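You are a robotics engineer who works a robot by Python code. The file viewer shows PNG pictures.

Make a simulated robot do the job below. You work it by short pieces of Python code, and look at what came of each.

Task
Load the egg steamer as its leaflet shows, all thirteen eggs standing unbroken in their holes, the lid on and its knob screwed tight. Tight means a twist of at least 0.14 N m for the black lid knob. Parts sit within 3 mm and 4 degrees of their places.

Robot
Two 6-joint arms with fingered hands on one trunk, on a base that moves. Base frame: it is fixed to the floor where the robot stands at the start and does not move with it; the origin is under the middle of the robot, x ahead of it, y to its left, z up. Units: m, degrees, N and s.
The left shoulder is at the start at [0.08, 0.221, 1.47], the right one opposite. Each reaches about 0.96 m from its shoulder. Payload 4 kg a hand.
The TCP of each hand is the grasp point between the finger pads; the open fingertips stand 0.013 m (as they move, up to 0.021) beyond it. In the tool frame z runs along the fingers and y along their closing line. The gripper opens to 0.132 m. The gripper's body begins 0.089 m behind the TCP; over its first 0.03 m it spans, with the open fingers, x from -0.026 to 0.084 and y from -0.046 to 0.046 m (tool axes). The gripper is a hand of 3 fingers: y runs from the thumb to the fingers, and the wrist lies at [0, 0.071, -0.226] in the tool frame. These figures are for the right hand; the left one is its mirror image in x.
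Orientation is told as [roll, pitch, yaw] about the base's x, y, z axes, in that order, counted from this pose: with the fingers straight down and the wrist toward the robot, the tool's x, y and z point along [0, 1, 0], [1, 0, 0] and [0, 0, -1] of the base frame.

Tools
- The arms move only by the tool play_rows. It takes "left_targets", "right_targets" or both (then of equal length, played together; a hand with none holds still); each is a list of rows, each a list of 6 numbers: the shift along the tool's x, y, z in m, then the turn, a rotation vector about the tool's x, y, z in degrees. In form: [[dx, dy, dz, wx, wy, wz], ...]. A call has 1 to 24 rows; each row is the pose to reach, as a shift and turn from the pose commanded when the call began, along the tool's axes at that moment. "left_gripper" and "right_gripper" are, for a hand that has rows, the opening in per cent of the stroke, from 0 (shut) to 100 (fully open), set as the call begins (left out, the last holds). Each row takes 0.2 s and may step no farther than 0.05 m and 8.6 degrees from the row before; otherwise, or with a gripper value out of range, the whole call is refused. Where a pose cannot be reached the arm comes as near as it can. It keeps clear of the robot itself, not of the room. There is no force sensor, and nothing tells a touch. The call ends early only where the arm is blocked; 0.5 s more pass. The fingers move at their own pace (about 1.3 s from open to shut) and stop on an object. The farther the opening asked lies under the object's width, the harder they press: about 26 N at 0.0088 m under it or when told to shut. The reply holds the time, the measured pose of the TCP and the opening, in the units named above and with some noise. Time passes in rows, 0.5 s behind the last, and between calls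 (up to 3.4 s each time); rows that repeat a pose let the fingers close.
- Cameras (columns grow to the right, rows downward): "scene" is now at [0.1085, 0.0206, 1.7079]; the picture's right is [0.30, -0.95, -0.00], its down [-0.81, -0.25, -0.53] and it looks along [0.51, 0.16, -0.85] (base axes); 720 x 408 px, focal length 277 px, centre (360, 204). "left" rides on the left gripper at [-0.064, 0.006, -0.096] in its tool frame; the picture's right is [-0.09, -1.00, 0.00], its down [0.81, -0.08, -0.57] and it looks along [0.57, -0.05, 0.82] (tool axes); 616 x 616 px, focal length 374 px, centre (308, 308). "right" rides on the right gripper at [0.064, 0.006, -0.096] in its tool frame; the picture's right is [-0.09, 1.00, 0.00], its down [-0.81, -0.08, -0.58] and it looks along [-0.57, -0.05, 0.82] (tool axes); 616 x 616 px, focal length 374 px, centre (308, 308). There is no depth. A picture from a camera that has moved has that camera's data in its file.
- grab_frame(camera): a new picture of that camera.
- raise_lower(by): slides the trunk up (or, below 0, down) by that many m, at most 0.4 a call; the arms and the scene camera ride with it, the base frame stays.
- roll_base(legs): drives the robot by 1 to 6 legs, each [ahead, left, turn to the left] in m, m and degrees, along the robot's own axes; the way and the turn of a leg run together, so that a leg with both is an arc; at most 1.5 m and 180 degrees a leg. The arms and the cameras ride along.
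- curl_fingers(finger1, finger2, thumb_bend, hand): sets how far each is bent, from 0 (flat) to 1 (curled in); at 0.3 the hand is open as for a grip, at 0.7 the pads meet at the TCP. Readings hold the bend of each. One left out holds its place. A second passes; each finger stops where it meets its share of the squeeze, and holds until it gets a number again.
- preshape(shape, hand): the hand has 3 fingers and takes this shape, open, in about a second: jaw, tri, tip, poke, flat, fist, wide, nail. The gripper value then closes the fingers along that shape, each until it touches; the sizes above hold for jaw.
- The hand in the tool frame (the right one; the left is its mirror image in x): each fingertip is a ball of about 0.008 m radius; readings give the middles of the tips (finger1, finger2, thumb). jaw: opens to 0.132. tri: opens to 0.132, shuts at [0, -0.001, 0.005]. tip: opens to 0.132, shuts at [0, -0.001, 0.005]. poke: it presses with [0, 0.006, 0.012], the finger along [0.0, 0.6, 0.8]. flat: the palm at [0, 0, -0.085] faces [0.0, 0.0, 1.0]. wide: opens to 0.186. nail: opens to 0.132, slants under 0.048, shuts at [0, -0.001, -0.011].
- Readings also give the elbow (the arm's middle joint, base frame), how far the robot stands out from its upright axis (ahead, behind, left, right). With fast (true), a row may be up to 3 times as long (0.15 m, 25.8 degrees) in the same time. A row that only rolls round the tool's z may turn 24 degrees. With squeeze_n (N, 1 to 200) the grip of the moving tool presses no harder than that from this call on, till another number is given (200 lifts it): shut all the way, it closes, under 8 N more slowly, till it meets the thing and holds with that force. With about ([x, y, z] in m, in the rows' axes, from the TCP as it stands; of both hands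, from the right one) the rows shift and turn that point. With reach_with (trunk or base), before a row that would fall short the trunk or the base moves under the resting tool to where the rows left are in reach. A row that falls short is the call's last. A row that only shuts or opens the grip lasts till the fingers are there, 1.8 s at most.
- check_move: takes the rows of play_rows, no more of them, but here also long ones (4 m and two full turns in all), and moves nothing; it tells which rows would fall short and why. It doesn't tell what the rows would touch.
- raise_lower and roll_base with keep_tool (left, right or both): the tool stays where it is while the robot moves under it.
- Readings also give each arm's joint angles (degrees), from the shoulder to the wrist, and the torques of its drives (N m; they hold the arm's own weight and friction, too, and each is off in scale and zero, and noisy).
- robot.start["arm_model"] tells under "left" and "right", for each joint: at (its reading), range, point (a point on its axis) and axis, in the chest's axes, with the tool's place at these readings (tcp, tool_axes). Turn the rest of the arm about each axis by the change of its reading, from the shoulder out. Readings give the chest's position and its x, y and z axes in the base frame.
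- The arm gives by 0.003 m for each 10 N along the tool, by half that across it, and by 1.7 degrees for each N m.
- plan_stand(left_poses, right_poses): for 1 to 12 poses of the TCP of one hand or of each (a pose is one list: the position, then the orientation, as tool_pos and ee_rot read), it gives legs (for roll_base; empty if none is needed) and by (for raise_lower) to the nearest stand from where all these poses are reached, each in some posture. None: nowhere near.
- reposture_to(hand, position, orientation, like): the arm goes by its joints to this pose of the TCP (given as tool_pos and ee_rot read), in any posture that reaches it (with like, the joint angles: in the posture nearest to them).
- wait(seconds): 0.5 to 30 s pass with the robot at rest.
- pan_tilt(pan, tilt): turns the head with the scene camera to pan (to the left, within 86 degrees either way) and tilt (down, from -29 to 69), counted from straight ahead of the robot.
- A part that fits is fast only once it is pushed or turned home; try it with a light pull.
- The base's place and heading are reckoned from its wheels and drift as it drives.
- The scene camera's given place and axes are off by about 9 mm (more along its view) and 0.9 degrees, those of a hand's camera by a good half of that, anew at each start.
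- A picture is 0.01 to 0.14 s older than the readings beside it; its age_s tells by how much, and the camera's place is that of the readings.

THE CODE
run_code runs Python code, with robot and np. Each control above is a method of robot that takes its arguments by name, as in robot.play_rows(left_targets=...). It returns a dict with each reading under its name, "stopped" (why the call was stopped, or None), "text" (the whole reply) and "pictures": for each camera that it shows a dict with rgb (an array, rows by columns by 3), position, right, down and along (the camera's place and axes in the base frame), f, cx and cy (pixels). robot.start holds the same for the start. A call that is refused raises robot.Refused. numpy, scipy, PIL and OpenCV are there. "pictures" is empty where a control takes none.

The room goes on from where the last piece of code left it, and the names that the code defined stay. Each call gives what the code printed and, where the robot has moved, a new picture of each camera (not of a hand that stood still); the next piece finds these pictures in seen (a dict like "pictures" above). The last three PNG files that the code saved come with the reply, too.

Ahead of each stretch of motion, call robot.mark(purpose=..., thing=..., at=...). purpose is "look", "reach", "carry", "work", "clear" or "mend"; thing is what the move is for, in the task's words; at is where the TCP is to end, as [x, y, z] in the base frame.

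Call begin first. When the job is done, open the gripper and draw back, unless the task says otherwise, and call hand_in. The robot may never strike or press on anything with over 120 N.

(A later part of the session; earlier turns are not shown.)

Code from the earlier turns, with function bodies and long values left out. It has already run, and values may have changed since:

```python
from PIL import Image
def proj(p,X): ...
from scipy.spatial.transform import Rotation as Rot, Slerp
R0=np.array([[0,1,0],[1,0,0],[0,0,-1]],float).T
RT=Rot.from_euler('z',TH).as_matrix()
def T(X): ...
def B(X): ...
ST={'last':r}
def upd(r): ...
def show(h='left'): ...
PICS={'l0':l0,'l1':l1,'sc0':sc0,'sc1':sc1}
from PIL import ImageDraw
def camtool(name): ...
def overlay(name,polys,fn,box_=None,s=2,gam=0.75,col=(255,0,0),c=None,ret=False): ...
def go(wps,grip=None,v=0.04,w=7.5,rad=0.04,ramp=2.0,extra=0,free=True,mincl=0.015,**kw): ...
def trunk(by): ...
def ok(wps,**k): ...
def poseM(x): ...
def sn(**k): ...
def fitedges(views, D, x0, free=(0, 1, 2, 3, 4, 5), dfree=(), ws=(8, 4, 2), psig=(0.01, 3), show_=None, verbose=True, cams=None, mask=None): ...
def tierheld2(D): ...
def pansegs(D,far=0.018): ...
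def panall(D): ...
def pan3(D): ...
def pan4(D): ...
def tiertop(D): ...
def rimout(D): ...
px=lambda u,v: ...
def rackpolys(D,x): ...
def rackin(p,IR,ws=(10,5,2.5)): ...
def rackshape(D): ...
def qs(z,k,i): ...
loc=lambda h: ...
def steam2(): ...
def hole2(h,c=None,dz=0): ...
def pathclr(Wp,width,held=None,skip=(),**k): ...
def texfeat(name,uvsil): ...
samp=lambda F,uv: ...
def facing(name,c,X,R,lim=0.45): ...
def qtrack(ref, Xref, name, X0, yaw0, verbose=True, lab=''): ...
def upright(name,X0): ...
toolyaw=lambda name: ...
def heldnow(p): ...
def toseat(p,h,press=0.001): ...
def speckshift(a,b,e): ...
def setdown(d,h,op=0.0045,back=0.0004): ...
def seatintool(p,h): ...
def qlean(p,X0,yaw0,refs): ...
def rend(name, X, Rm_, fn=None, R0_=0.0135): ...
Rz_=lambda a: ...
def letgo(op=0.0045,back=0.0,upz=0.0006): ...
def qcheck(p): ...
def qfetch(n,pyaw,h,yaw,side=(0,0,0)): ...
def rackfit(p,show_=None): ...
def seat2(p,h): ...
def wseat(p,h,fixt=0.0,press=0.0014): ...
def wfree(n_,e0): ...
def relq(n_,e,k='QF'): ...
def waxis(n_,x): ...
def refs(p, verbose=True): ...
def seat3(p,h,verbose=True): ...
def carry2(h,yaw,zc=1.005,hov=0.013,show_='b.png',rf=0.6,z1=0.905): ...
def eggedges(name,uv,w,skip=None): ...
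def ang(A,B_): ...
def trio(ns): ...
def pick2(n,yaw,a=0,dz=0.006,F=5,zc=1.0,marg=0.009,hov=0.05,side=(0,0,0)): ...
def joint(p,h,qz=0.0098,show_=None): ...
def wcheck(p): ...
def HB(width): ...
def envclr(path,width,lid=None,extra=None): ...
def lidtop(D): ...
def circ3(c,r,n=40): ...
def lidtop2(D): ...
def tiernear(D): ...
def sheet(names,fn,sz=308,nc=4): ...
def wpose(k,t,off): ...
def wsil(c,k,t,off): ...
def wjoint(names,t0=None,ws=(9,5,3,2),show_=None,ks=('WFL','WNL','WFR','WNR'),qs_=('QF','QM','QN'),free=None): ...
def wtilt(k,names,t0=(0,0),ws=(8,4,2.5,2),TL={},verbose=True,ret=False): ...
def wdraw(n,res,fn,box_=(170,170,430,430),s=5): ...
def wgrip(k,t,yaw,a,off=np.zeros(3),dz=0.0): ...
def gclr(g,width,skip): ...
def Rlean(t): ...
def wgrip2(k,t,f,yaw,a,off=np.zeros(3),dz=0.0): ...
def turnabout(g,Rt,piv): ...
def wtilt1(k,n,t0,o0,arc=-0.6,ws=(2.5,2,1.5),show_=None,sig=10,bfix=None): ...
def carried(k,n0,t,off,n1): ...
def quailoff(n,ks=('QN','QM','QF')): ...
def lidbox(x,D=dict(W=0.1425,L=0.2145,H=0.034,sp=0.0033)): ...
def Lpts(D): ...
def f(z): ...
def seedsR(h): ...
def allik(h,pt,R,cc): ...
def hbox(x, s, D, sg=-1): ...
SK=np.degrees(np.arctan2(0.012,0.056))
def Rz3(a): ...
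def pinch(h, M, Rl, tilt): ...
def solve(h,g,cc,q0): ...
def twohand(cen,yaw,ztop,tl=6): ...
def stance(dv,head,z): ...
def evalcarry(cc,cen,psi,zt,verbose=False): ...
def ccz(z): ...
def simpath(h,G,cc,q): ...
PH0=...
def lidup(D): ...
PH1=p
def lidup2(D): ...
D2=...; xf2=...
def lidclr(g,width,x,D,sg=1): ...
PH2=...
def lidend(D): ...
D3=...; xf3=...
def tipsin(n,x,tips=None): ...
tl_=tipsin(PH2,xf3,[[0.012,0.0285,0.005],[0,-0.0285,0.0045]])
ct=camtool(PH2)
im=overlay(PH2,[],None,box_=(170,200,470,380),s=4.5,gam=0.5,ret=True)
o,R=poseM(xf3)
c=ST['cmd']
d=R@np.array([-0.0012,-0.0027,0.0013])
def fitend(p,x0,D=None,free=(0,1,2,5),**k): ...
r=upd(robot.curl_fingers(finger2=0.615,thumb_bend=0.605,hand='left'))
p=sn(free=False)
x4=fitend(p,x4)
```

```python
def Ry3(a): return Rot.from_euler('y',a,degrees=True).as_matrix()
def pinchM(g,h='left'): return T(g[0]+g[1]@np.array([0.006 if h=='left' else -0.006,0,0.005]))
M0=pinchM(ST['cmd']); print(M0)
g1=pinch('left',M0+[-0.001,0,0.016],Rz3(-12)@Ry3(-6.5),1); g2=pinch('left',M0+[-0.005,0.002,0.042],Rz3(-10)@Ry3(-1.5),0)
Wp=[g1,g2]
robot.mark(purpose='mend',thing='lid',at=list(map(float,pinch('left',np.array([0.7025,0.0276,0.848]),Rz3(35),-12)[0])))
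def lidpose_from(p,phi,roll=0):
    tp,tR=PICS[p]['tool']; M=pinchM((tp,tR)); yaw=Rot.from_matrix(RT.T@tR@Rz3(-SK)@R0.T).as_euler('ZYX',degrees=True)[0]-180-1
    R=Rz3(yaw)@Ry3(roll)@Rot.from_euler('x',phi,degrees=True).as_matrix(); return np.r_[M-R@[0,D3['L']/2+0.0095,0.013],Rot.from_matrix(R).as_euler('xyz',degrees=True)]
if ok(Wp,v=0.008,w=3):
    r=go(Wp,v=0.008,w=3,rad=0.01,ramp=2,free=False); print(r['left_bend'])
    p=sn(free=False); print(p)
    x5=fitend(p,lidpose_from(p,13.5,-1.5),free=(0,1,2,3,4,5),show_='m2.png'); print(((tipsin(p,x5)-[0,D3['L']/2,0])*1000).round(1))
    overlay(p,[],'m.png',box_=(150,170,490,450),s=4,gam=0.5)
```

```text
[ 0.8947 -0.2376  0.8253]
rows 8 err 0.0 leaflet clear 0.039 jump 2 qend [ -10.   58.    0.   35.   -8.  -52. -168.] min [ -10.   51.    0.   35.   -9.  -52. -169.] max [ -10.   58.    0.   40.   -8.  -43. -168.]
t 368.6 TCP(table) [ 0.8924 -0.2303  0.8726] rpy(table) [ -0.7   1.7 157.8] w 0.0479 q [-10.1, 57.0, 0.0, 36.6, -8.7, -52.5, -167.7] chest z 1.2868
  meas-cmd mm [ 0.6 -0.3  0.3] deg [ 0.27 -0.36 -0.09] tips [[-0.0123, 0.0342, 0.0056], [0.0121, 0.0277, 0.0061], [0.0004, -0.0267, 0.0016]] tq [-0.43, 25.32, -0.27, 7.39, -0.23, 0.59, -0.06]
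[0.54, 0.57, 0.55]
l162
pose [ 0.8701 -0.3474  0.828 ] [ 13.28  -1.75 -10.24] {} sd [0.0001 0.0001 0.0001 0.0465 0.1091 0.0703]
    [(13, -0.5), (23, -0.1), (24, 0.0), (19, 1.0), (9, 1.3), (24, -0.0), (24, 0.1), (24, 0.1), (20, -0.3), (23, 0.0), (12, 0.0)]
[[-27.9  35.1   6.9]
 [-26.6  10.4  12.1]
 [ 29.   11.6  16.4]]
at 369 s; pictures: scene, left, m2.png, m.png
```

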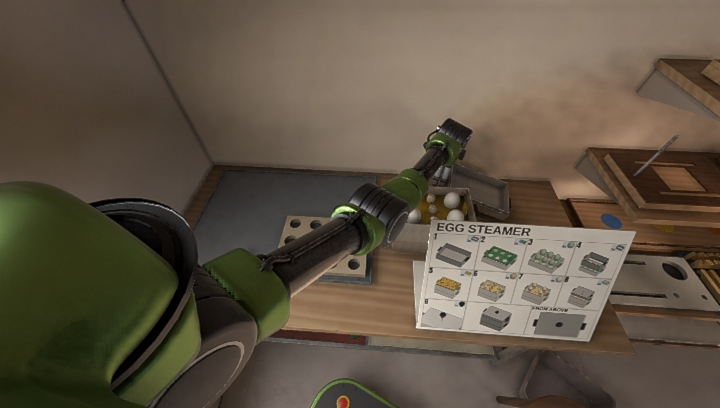

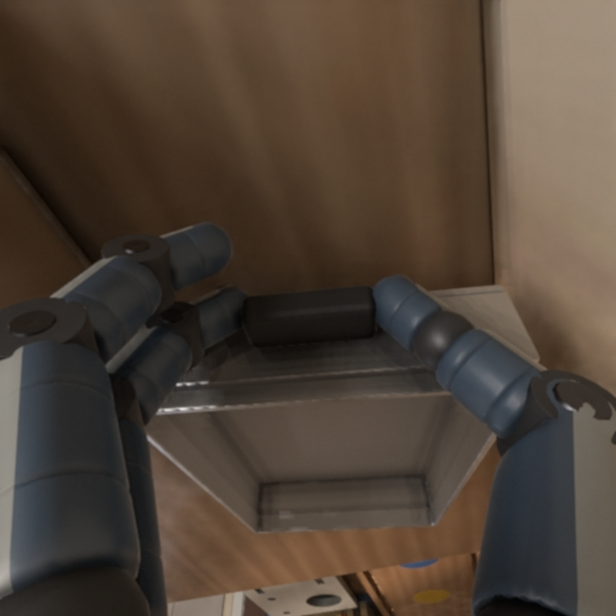

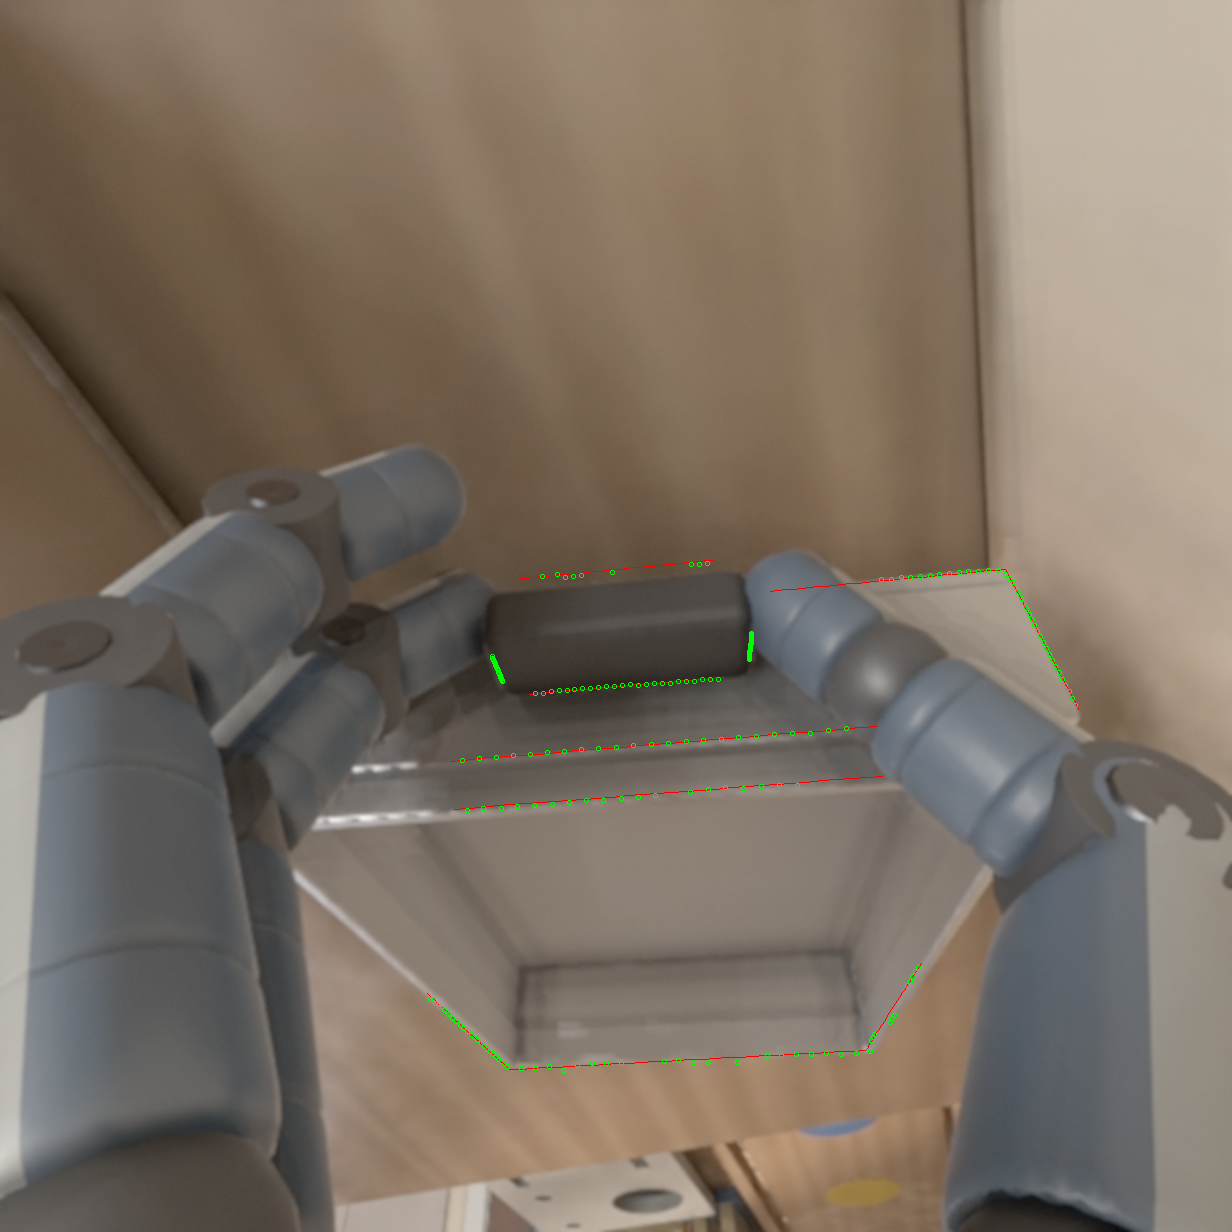

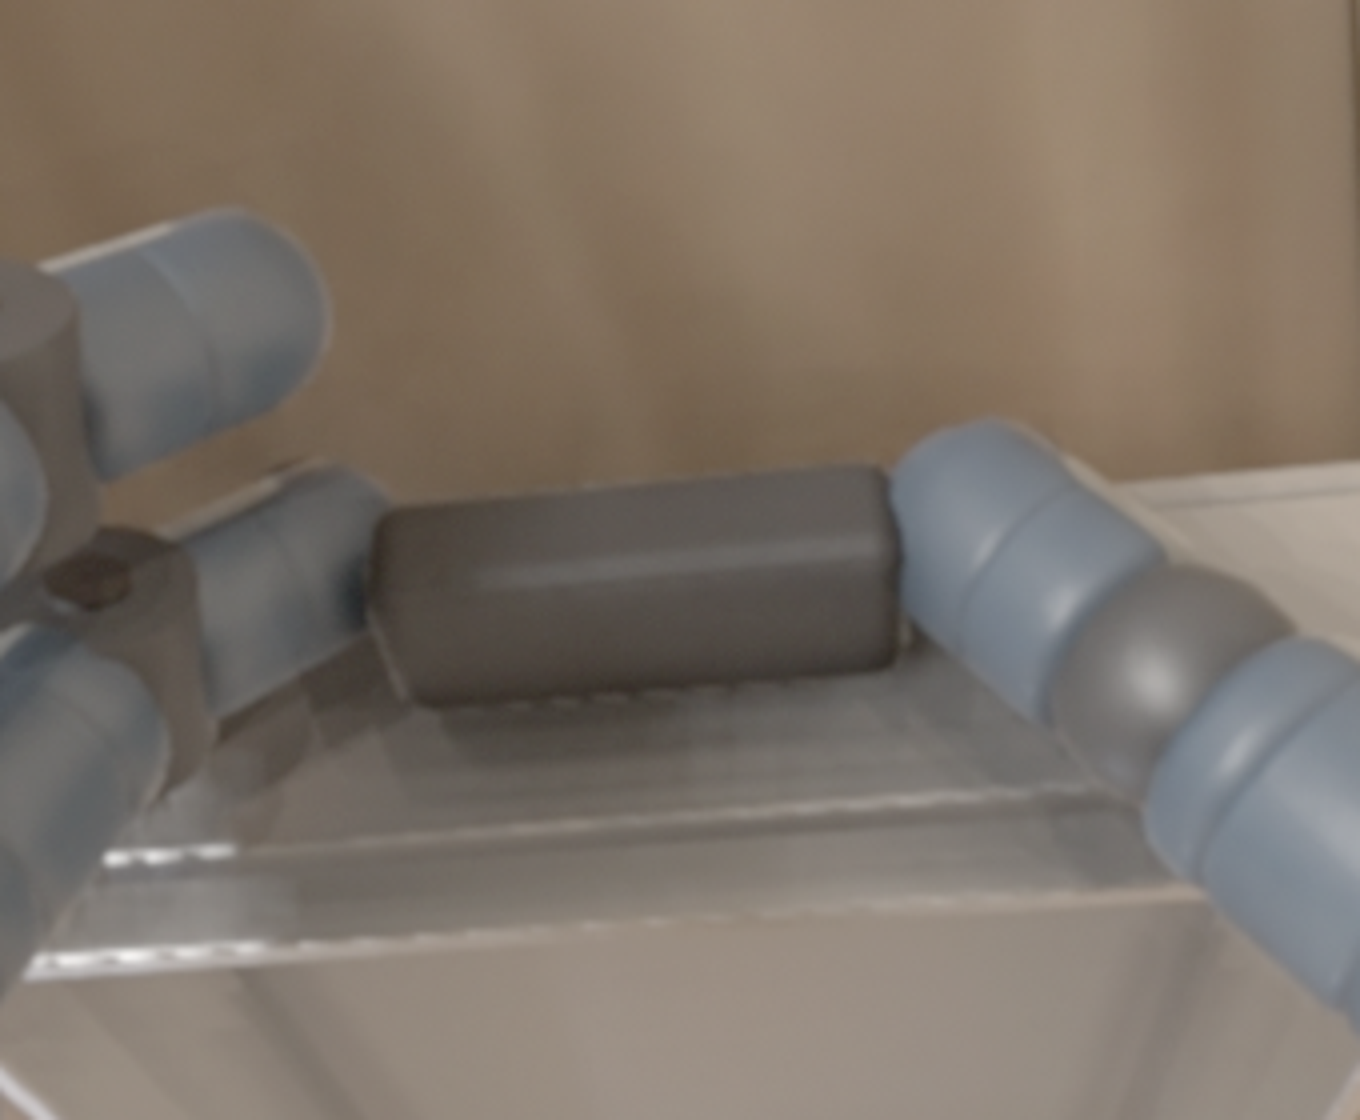

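```python
D3.update(h0=0.0105,hd=0.0165,h1=0.0195)
trunk(0.135); print(ST['last']['left_fingertips'],ST['last']['left_bend'])
p=sn(free=False); print(p)
x6=lidpose_from(p,55,-1.5)
def lidall(x):
    return lidbox(np.r_[x[:3],(Rot.from_euler('xyz',x[3:],degrees=True)*Rot.from_euler('x',180,degrees=True)).as_euler('xyz',degrees=True)],D3)+hbox(x,1,D3,1)+hbox(x,-1,D3,1)
overlay(p,lidall(x6),'m.png',box_=(110,130,530,450),s=3.4,gam=0.5)
```

```text
t 370.8 TCP(table) [ 0.8918 -0.2326  1.0064] rpy(table) [ -0.2   1.7 157.8] w 0.0478 q [-10.0, 56.7, 0.0, 37.2, -8.3, -52.8, -167.8] chest z 1.4217
  meas-cmd mm [-0.  -2.6 -0.9] [-0.06, 24.86, -0.21, 7.97, -0.03, 0.57, -0.09]
[[-0.0123, 0.0342, 0.0056], [0.0118, 0.0286, 0.0071], [0.0004, -0.0267, 0.0016]] [0.54, 0.57, 0.55]
l163
at 371 s; pictures: scene, right, left, m.png
```

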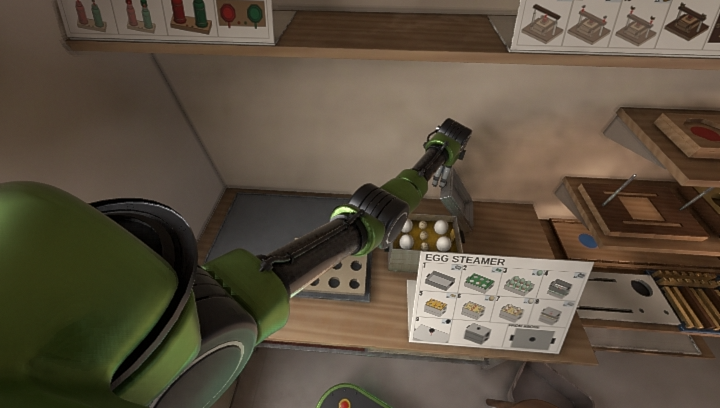

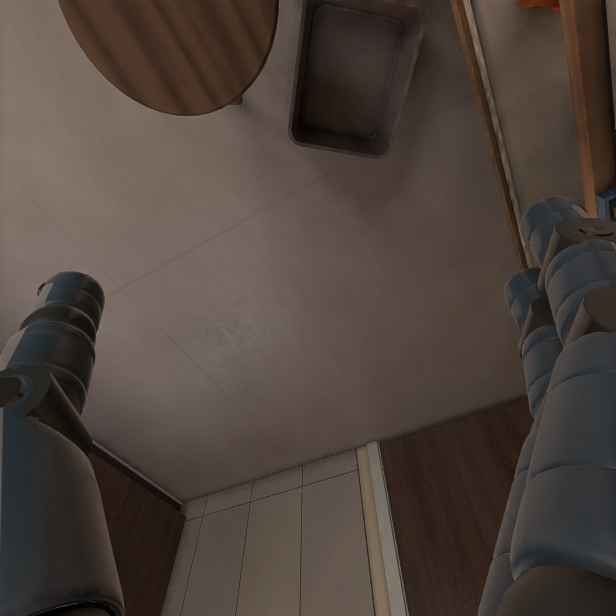

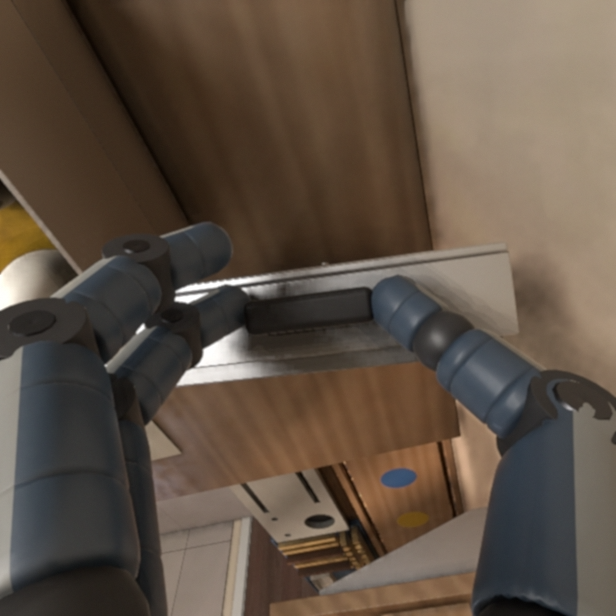

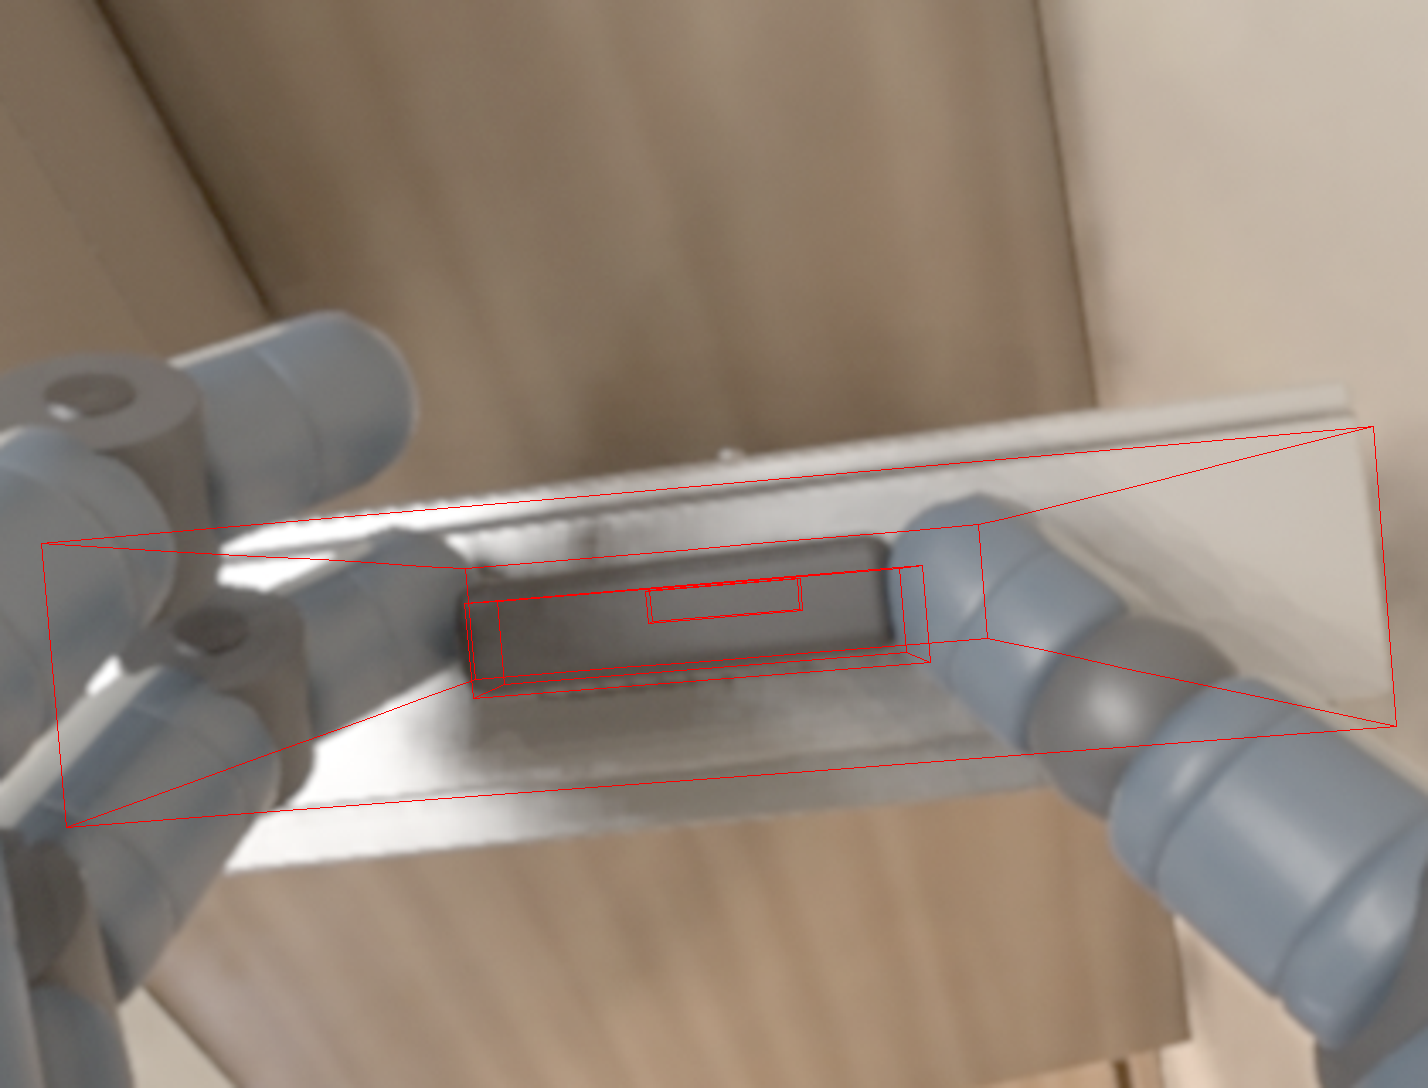

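```python
r=upd(robot.curl_fingers(finger1=0.05,hand='left')); show(); print(r['left_bend'],r['left_fingertips'],r['left_joint torques'],r.get('stopped'))
p=sn(free=False); print(p)
def lidwall(D):
    w,l,H,i,Hs=D['W']/2,D['L']/2,D['H'],D['ins'],D['H']+D['sp']; hw,hd,h0,h1=D['hw'],D['hd'],D['h0'],D['h1']; r=0.001
    return [((-0.03,l,0),(w,l,0),(0,0,-1),0,1),((w,l,0),(w,l,H),(1,0,0),0,1),((-0.04,l-i,Hs),(0.035,l-i,Hs),(0,0,1),0,1),
            ((-0.016,l+hd-r,h0),(0.016,l+hd-r,h0),(0,0,-1),1,1),((hw,l+hd-r,h0+0.002),(hw,l+hd-r,h1-0.002),(1,0,0),1,1),((-hw,l+hd-r,h0+0.002),(-hw,l+hd-r,h1-0.002),(-1,0,0),1,1)]
x6=lidpose_from(p,54,-1.5); o,R=poseM(x6); x6[:3]+=R@[-0.001,0,-0.002]
x6,_=fitedges([(p,lidwall)],D3,x6,free=(0,1,2,4,5),ws=(8,4,2),psig=(0.002,1.5),show_='m.png'); print(((tipsin(p,x6)-[0,D3['L']/2,0])*1000).round(1))
```

```text
t 372.0 TCP(table) [ 0.8927 -0.2319  1.0093] rpy(table) [ -0.1   1.9 158. ] w 0.0972 q [-10.0, 56.6, 0.0, 37.6, -8.4, -52.8, -167.7] chest z 1.4217
[0.24, 0.59, 0.59] [[-0.0121, 0.0821, -0.0006], [0.012, 0.0264, 0.0071], [-0.0005, -0.0299, 0.0063]] [-1.59, 23.53, -0.6, 6.77, 0.25, 0.41, -0.01] None
l164
pose [ 0.8827 -0.2927  0.8991] [54.   -0.45 -9.13] {} sd [0.0005 0.0002 0.0002 0.2266 0.1944]
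    [(12, 0.7), (18, -0.0), (12, 0.1), (11, -0.2), (24, 0.1), (11, 0.0)]
[[-76.2  33.7 -10.7]
 [-27.1   7.5  14.6]
 [ 30.5   9.1  16.2]]
at 372 s; pictures: scene, left, m.png
```

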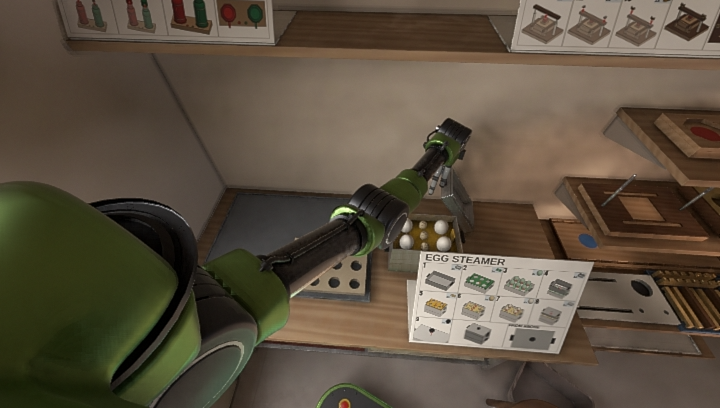

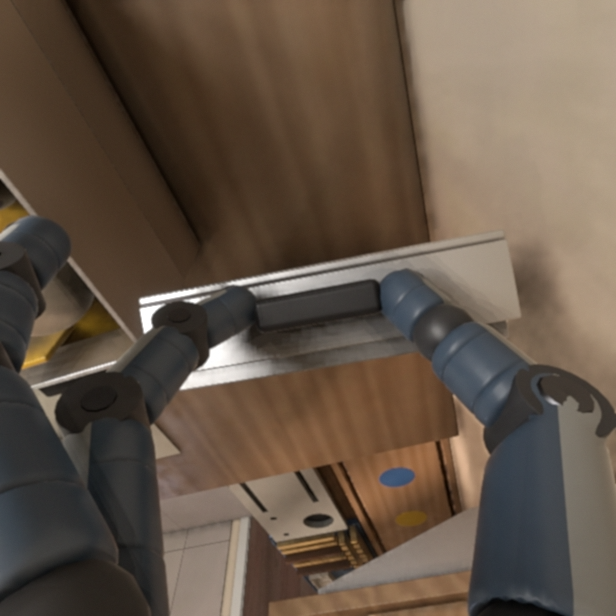

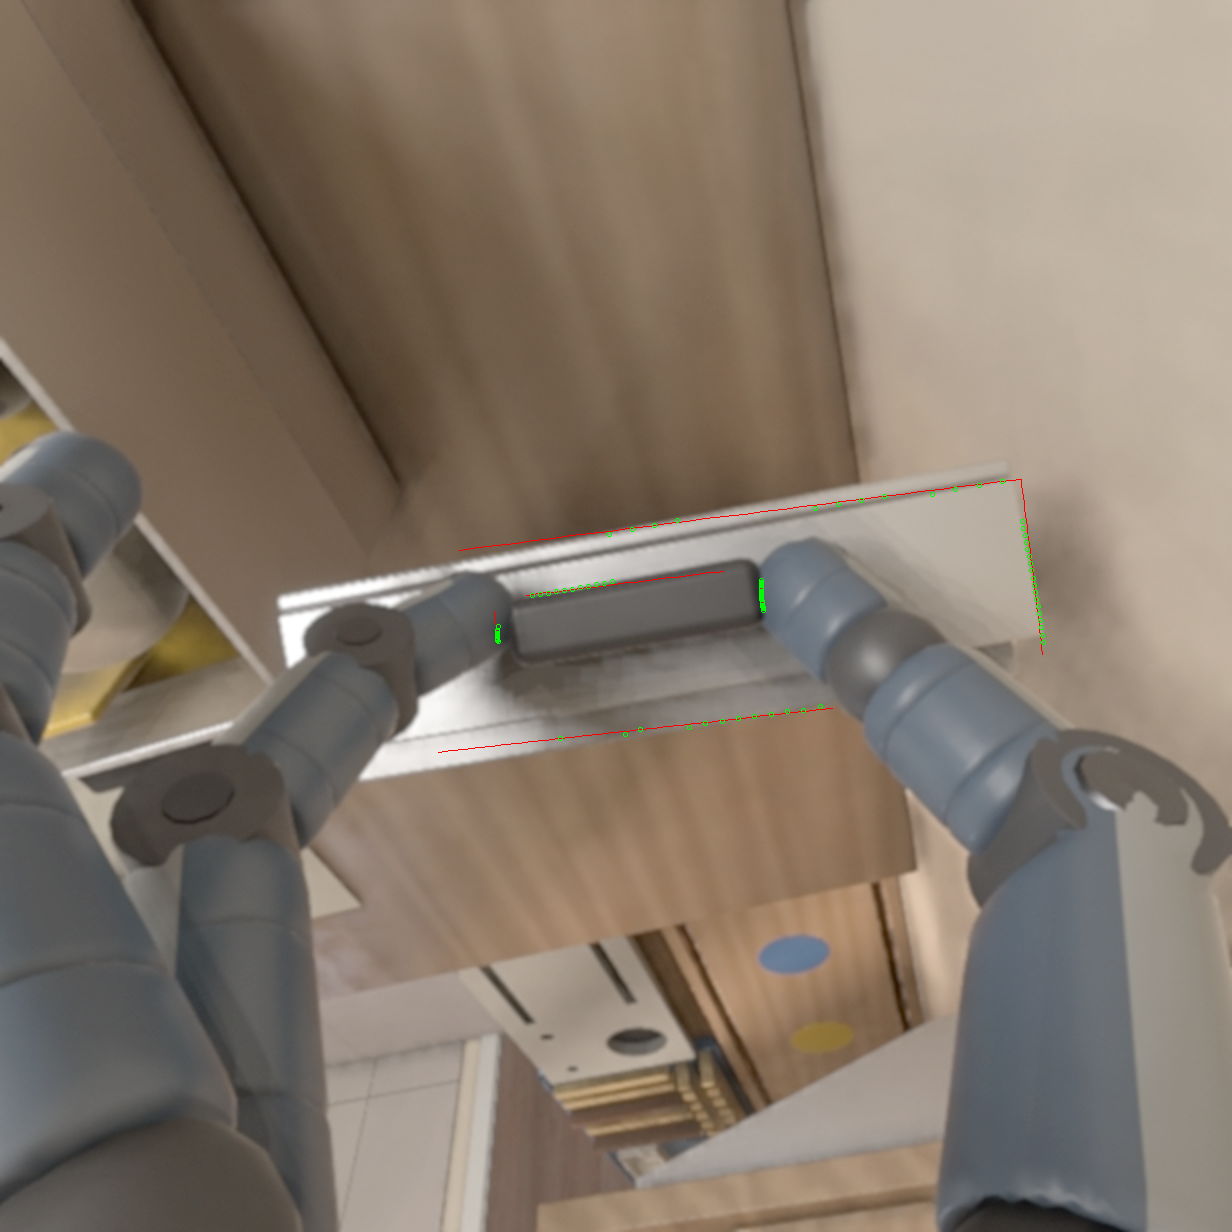

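```python
r=upd(robot.curl_fingers(finger2=0.618,thumb_bend=0.6,hand='left')); show(); print(r['left_bend'],r['left_fingertips'],r['left_joint torques'],r.get('stopped'))
p=sn(free=False); print(p)
def lidwall(D):
    w,l,H,i,Hs=D['W']/2,D['L']/2,D['H'],D['ins'],D['H']+D['sp']; hw,hd,h0,h1=D['hw'],D['hd'],D['h0'],D['h1']; r=0.001
    return [((-w,l,0),(w,l,0),(0,0,-1),-1,1),((w,l,0.003),(w,l,H),(1,0,0),-1,1),((-w,l,0),(-w,l,0.012),(-1,0,0),-1,1),((-0.04,l-i,Hs),(0.035,l-i,Hs),(0,0,1),-1,1),
            ((-0.016,l+hd-r,h0),(0.016,l+hd-r,h0),(0,0,-1),1,1),((hw,l+hd-r,h0+0.002),(hw,l+hd-r,h1-0.002),(1,0,0),1,1)]
x6=lidpose_from(p,54,-0.5); o,R=poseM(x6); x6[:3]+=R@[0.0,0,-0.003]
x6,_=fitedges([(p,lidwall)],D3,x6,free=(0,1,2,4,5),ws=(12,6,3,2),psig=(0.003,3),show_='m.png'); print(((tipsin(p,x6)-[0,D3['L']/2,0])*1000).round(1))
```

```text
t 373.8 TCP(table) [ 0.8916 -0.2296  1.0068] rpy(table) [ -0.4   1.7 157.8] w 0.1062 q [-9.9, 56.7, 0.0, 37.4, -8.2, -53.0, -168.0] chest z 1.4217
[0.08, 0.56, 0.59] [[-0.0125, 0.096, -0.0063], [0.0115, 0.031, 0.0062], [-0.0002, -0.0241, 0.0013]] [-0.08, 24.29, -0.42, 7.94, 0.05, 0.56, -0.07] None
l165
pose [ 0.8798 -0.2937  0.8922] [54.    0.57 -8.37] {} sd [0.0002 0.0001 0.0001 0.1663 0.1696]
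    [(22, 0.8), (23, -0.0), (24, -0.1), (4, -1.4), (24, -0.3), (16, -0.0)]
[[-88.3  45.5 -11.4]
 [-30.5  14.3  14. ]
 [ 25.5  18.9  19.5]]
at 374 s; pictures: scene, left, m.png
```

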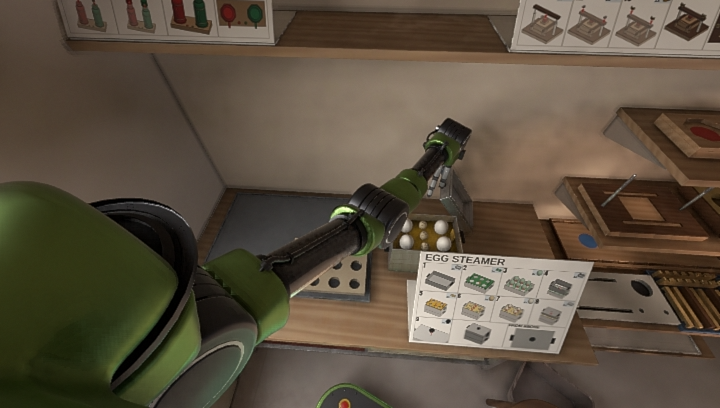

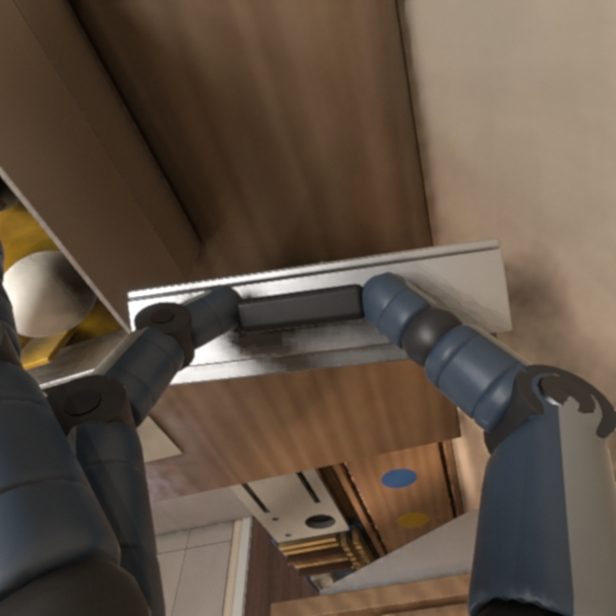

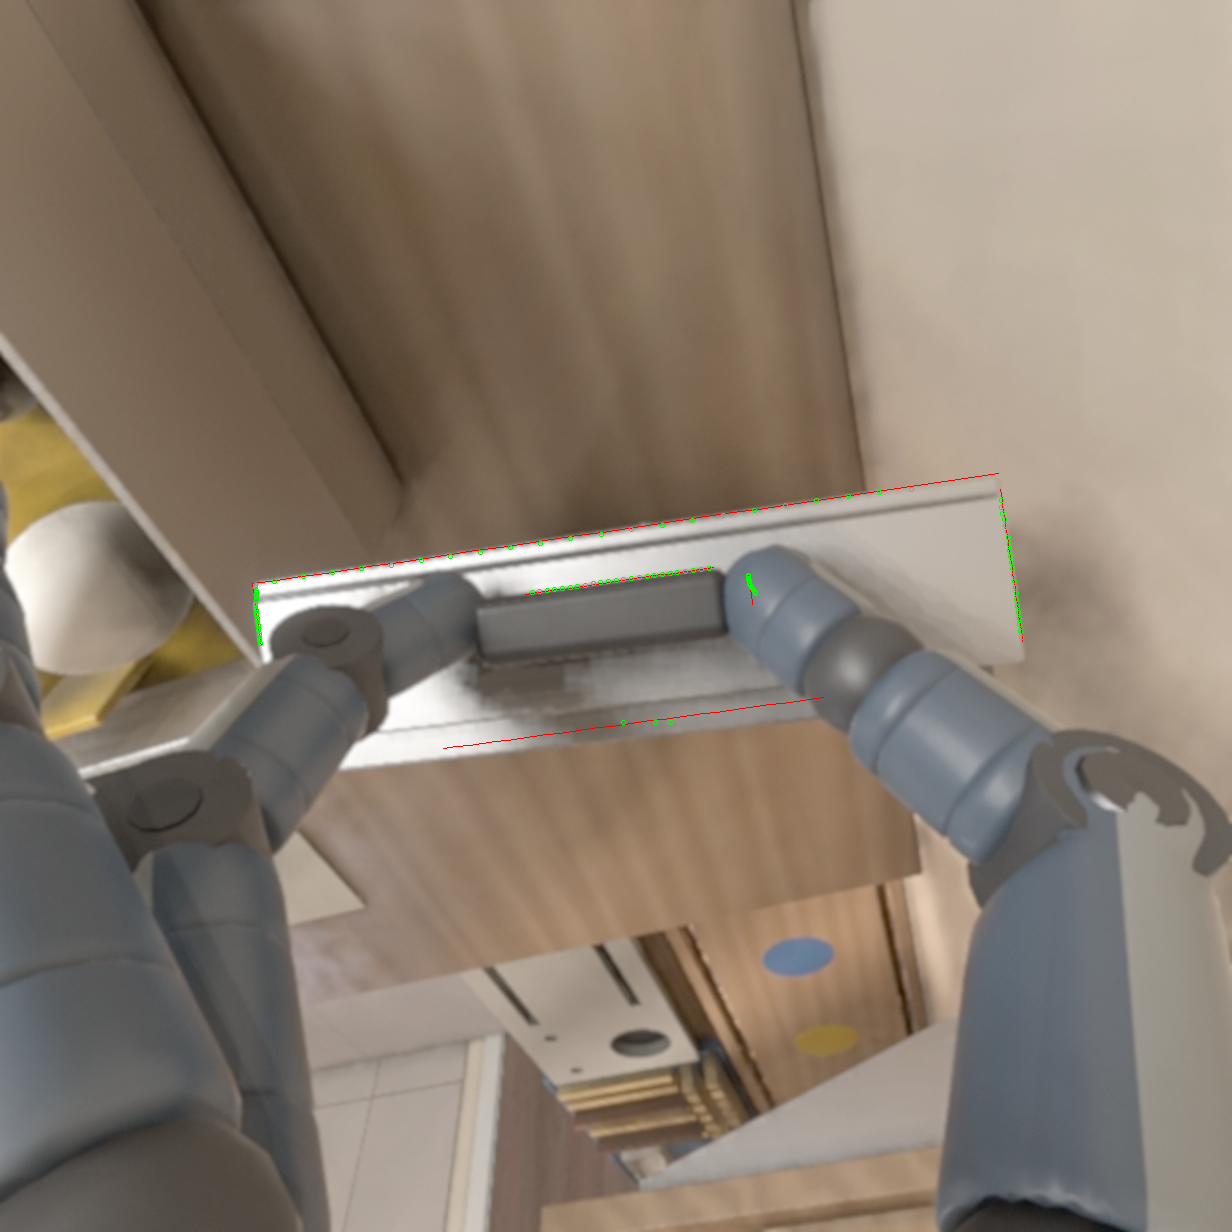

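```python
ct=camtool(p); print({k:np.round(v,4) for k,v in ct.items()})
def ballext(ct,t_,r=0.008):
    t_=np.array(t_); l_=t_-ct['position']; l_/=np.linalg.norm(l_); a_=np.cross(l_,[0,0,1]); a_/=np.linalg.norm(a_); b_=np.cross(l_,a_)
    return proj(ct,np.array([t_+r*(a_*np.cos(s)+b_*np.sin(s)) for s in np.linspace(0,2*np.pi,90)]))
for n,yf in (('l149',0.85*0.066+0.008),('l159',0.054/2+0.008),('l151',0.048/2+0.008),('l143',0.69*0.066+0.008)):
    print(n,PICS[n]['tips'],[np.r_[ballext(ct,t_,r)[:,0].max() if t_[1]>0 else ballext(ct,t_,r)[:,0].min(),ballext(ct,t_,r)[:,1].min()].round(1).tolist() for t_,r in (([-0.012,yf,0.005],0.008),([0.012,yf,0.005],0.008),([0,-yf-0.001,0.004],0.009))])
ims=[]
for n,x0,x1 in (('l149',90,465),('l143',120,435),('l159',175,380)):
    for bx in ((x0,205,x0+70,330),(x1,260,x1+70,385)):
        im=overlay(n,[],None,box_=bx,s=6,gam=0.6,ret=True); d=ImageDraw.Draw(im); yf={'l149':0.85*0.066+0.008,'l159':0.035,'l143':0.69*0.066+0.008}[n]
        for t_,r in (([-0.012,yf,0.005],0.008),([0.012,yf,0.005],0.008),([0,-yf-0.001,0.004],0.009)): d.line([tuple(x) for x in (ballext(ct,t_,r)-bx[:2])*6],fill=(255,0,0))
        ims.append(im)
W_=Image.new('RGB',(420*3,750*2))
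for i,im in enumerate(ims): W_.paste(im,((i//2)*420,(i%2)*750))
W_.save('m.png')
ims=[overlay(n,[],None,box_=(190,255,430,355),s=6,gam=0.5,ret=True) for n in ('l163','l164','l165')]
W_=Image.new('RGB',(1440,1800))
for i,im in enumerate(ims): W_.paste(im,(0,i*600))
W_.save('m2.png')
```

```text
{'position': array([-0.0675,  0.0095, -0.0971]), 'right': array([-0.0959, -0.9954, -0.0015]), 'down': array([ 0.8079, -0.0769, -0.5843]), 'along': array([ 0.5815, -0.0572,  0.8115]), 'f': np.float64(373.7), 'cx': np.int64(308), 'cy': np.int64(308)}
l149 [[-0.0125, 0.064, 0.0054], [0.012, 0.0643, 0.0059], [0.0005, -0.0651, 0.0036]] [[137.7, 217.3], [149.5, 285.5], [479.9, 284.9]]
l159 [[-0.0123, 0.0342, 0.0056], [0.0118, 0.0356, 0.0065], [0.0003, -0.0361, 0.004]] [[233.4, 226.1], [234.8, 292.3], [396.9, 277.8]]
l151 [[-0.0123, 0.0322, 0.0048], [0.0126, 0.0319, 0.0057], [-0.0001, -0.0325, 0.0047]] [[243.1, 227.0], [243.5, 293.0], [388.1, 277.1]]
l143 [[-0.0117, 0.0531, 0.0064], [0.0119, 0.0529, 0.0045], [0.0003, -0.0542, 0.0043]] [[172.6, 220.5], [180.6, 288.0], [450.2, 282.3]]
at 374 s; pictures: m.png, m2.png
```

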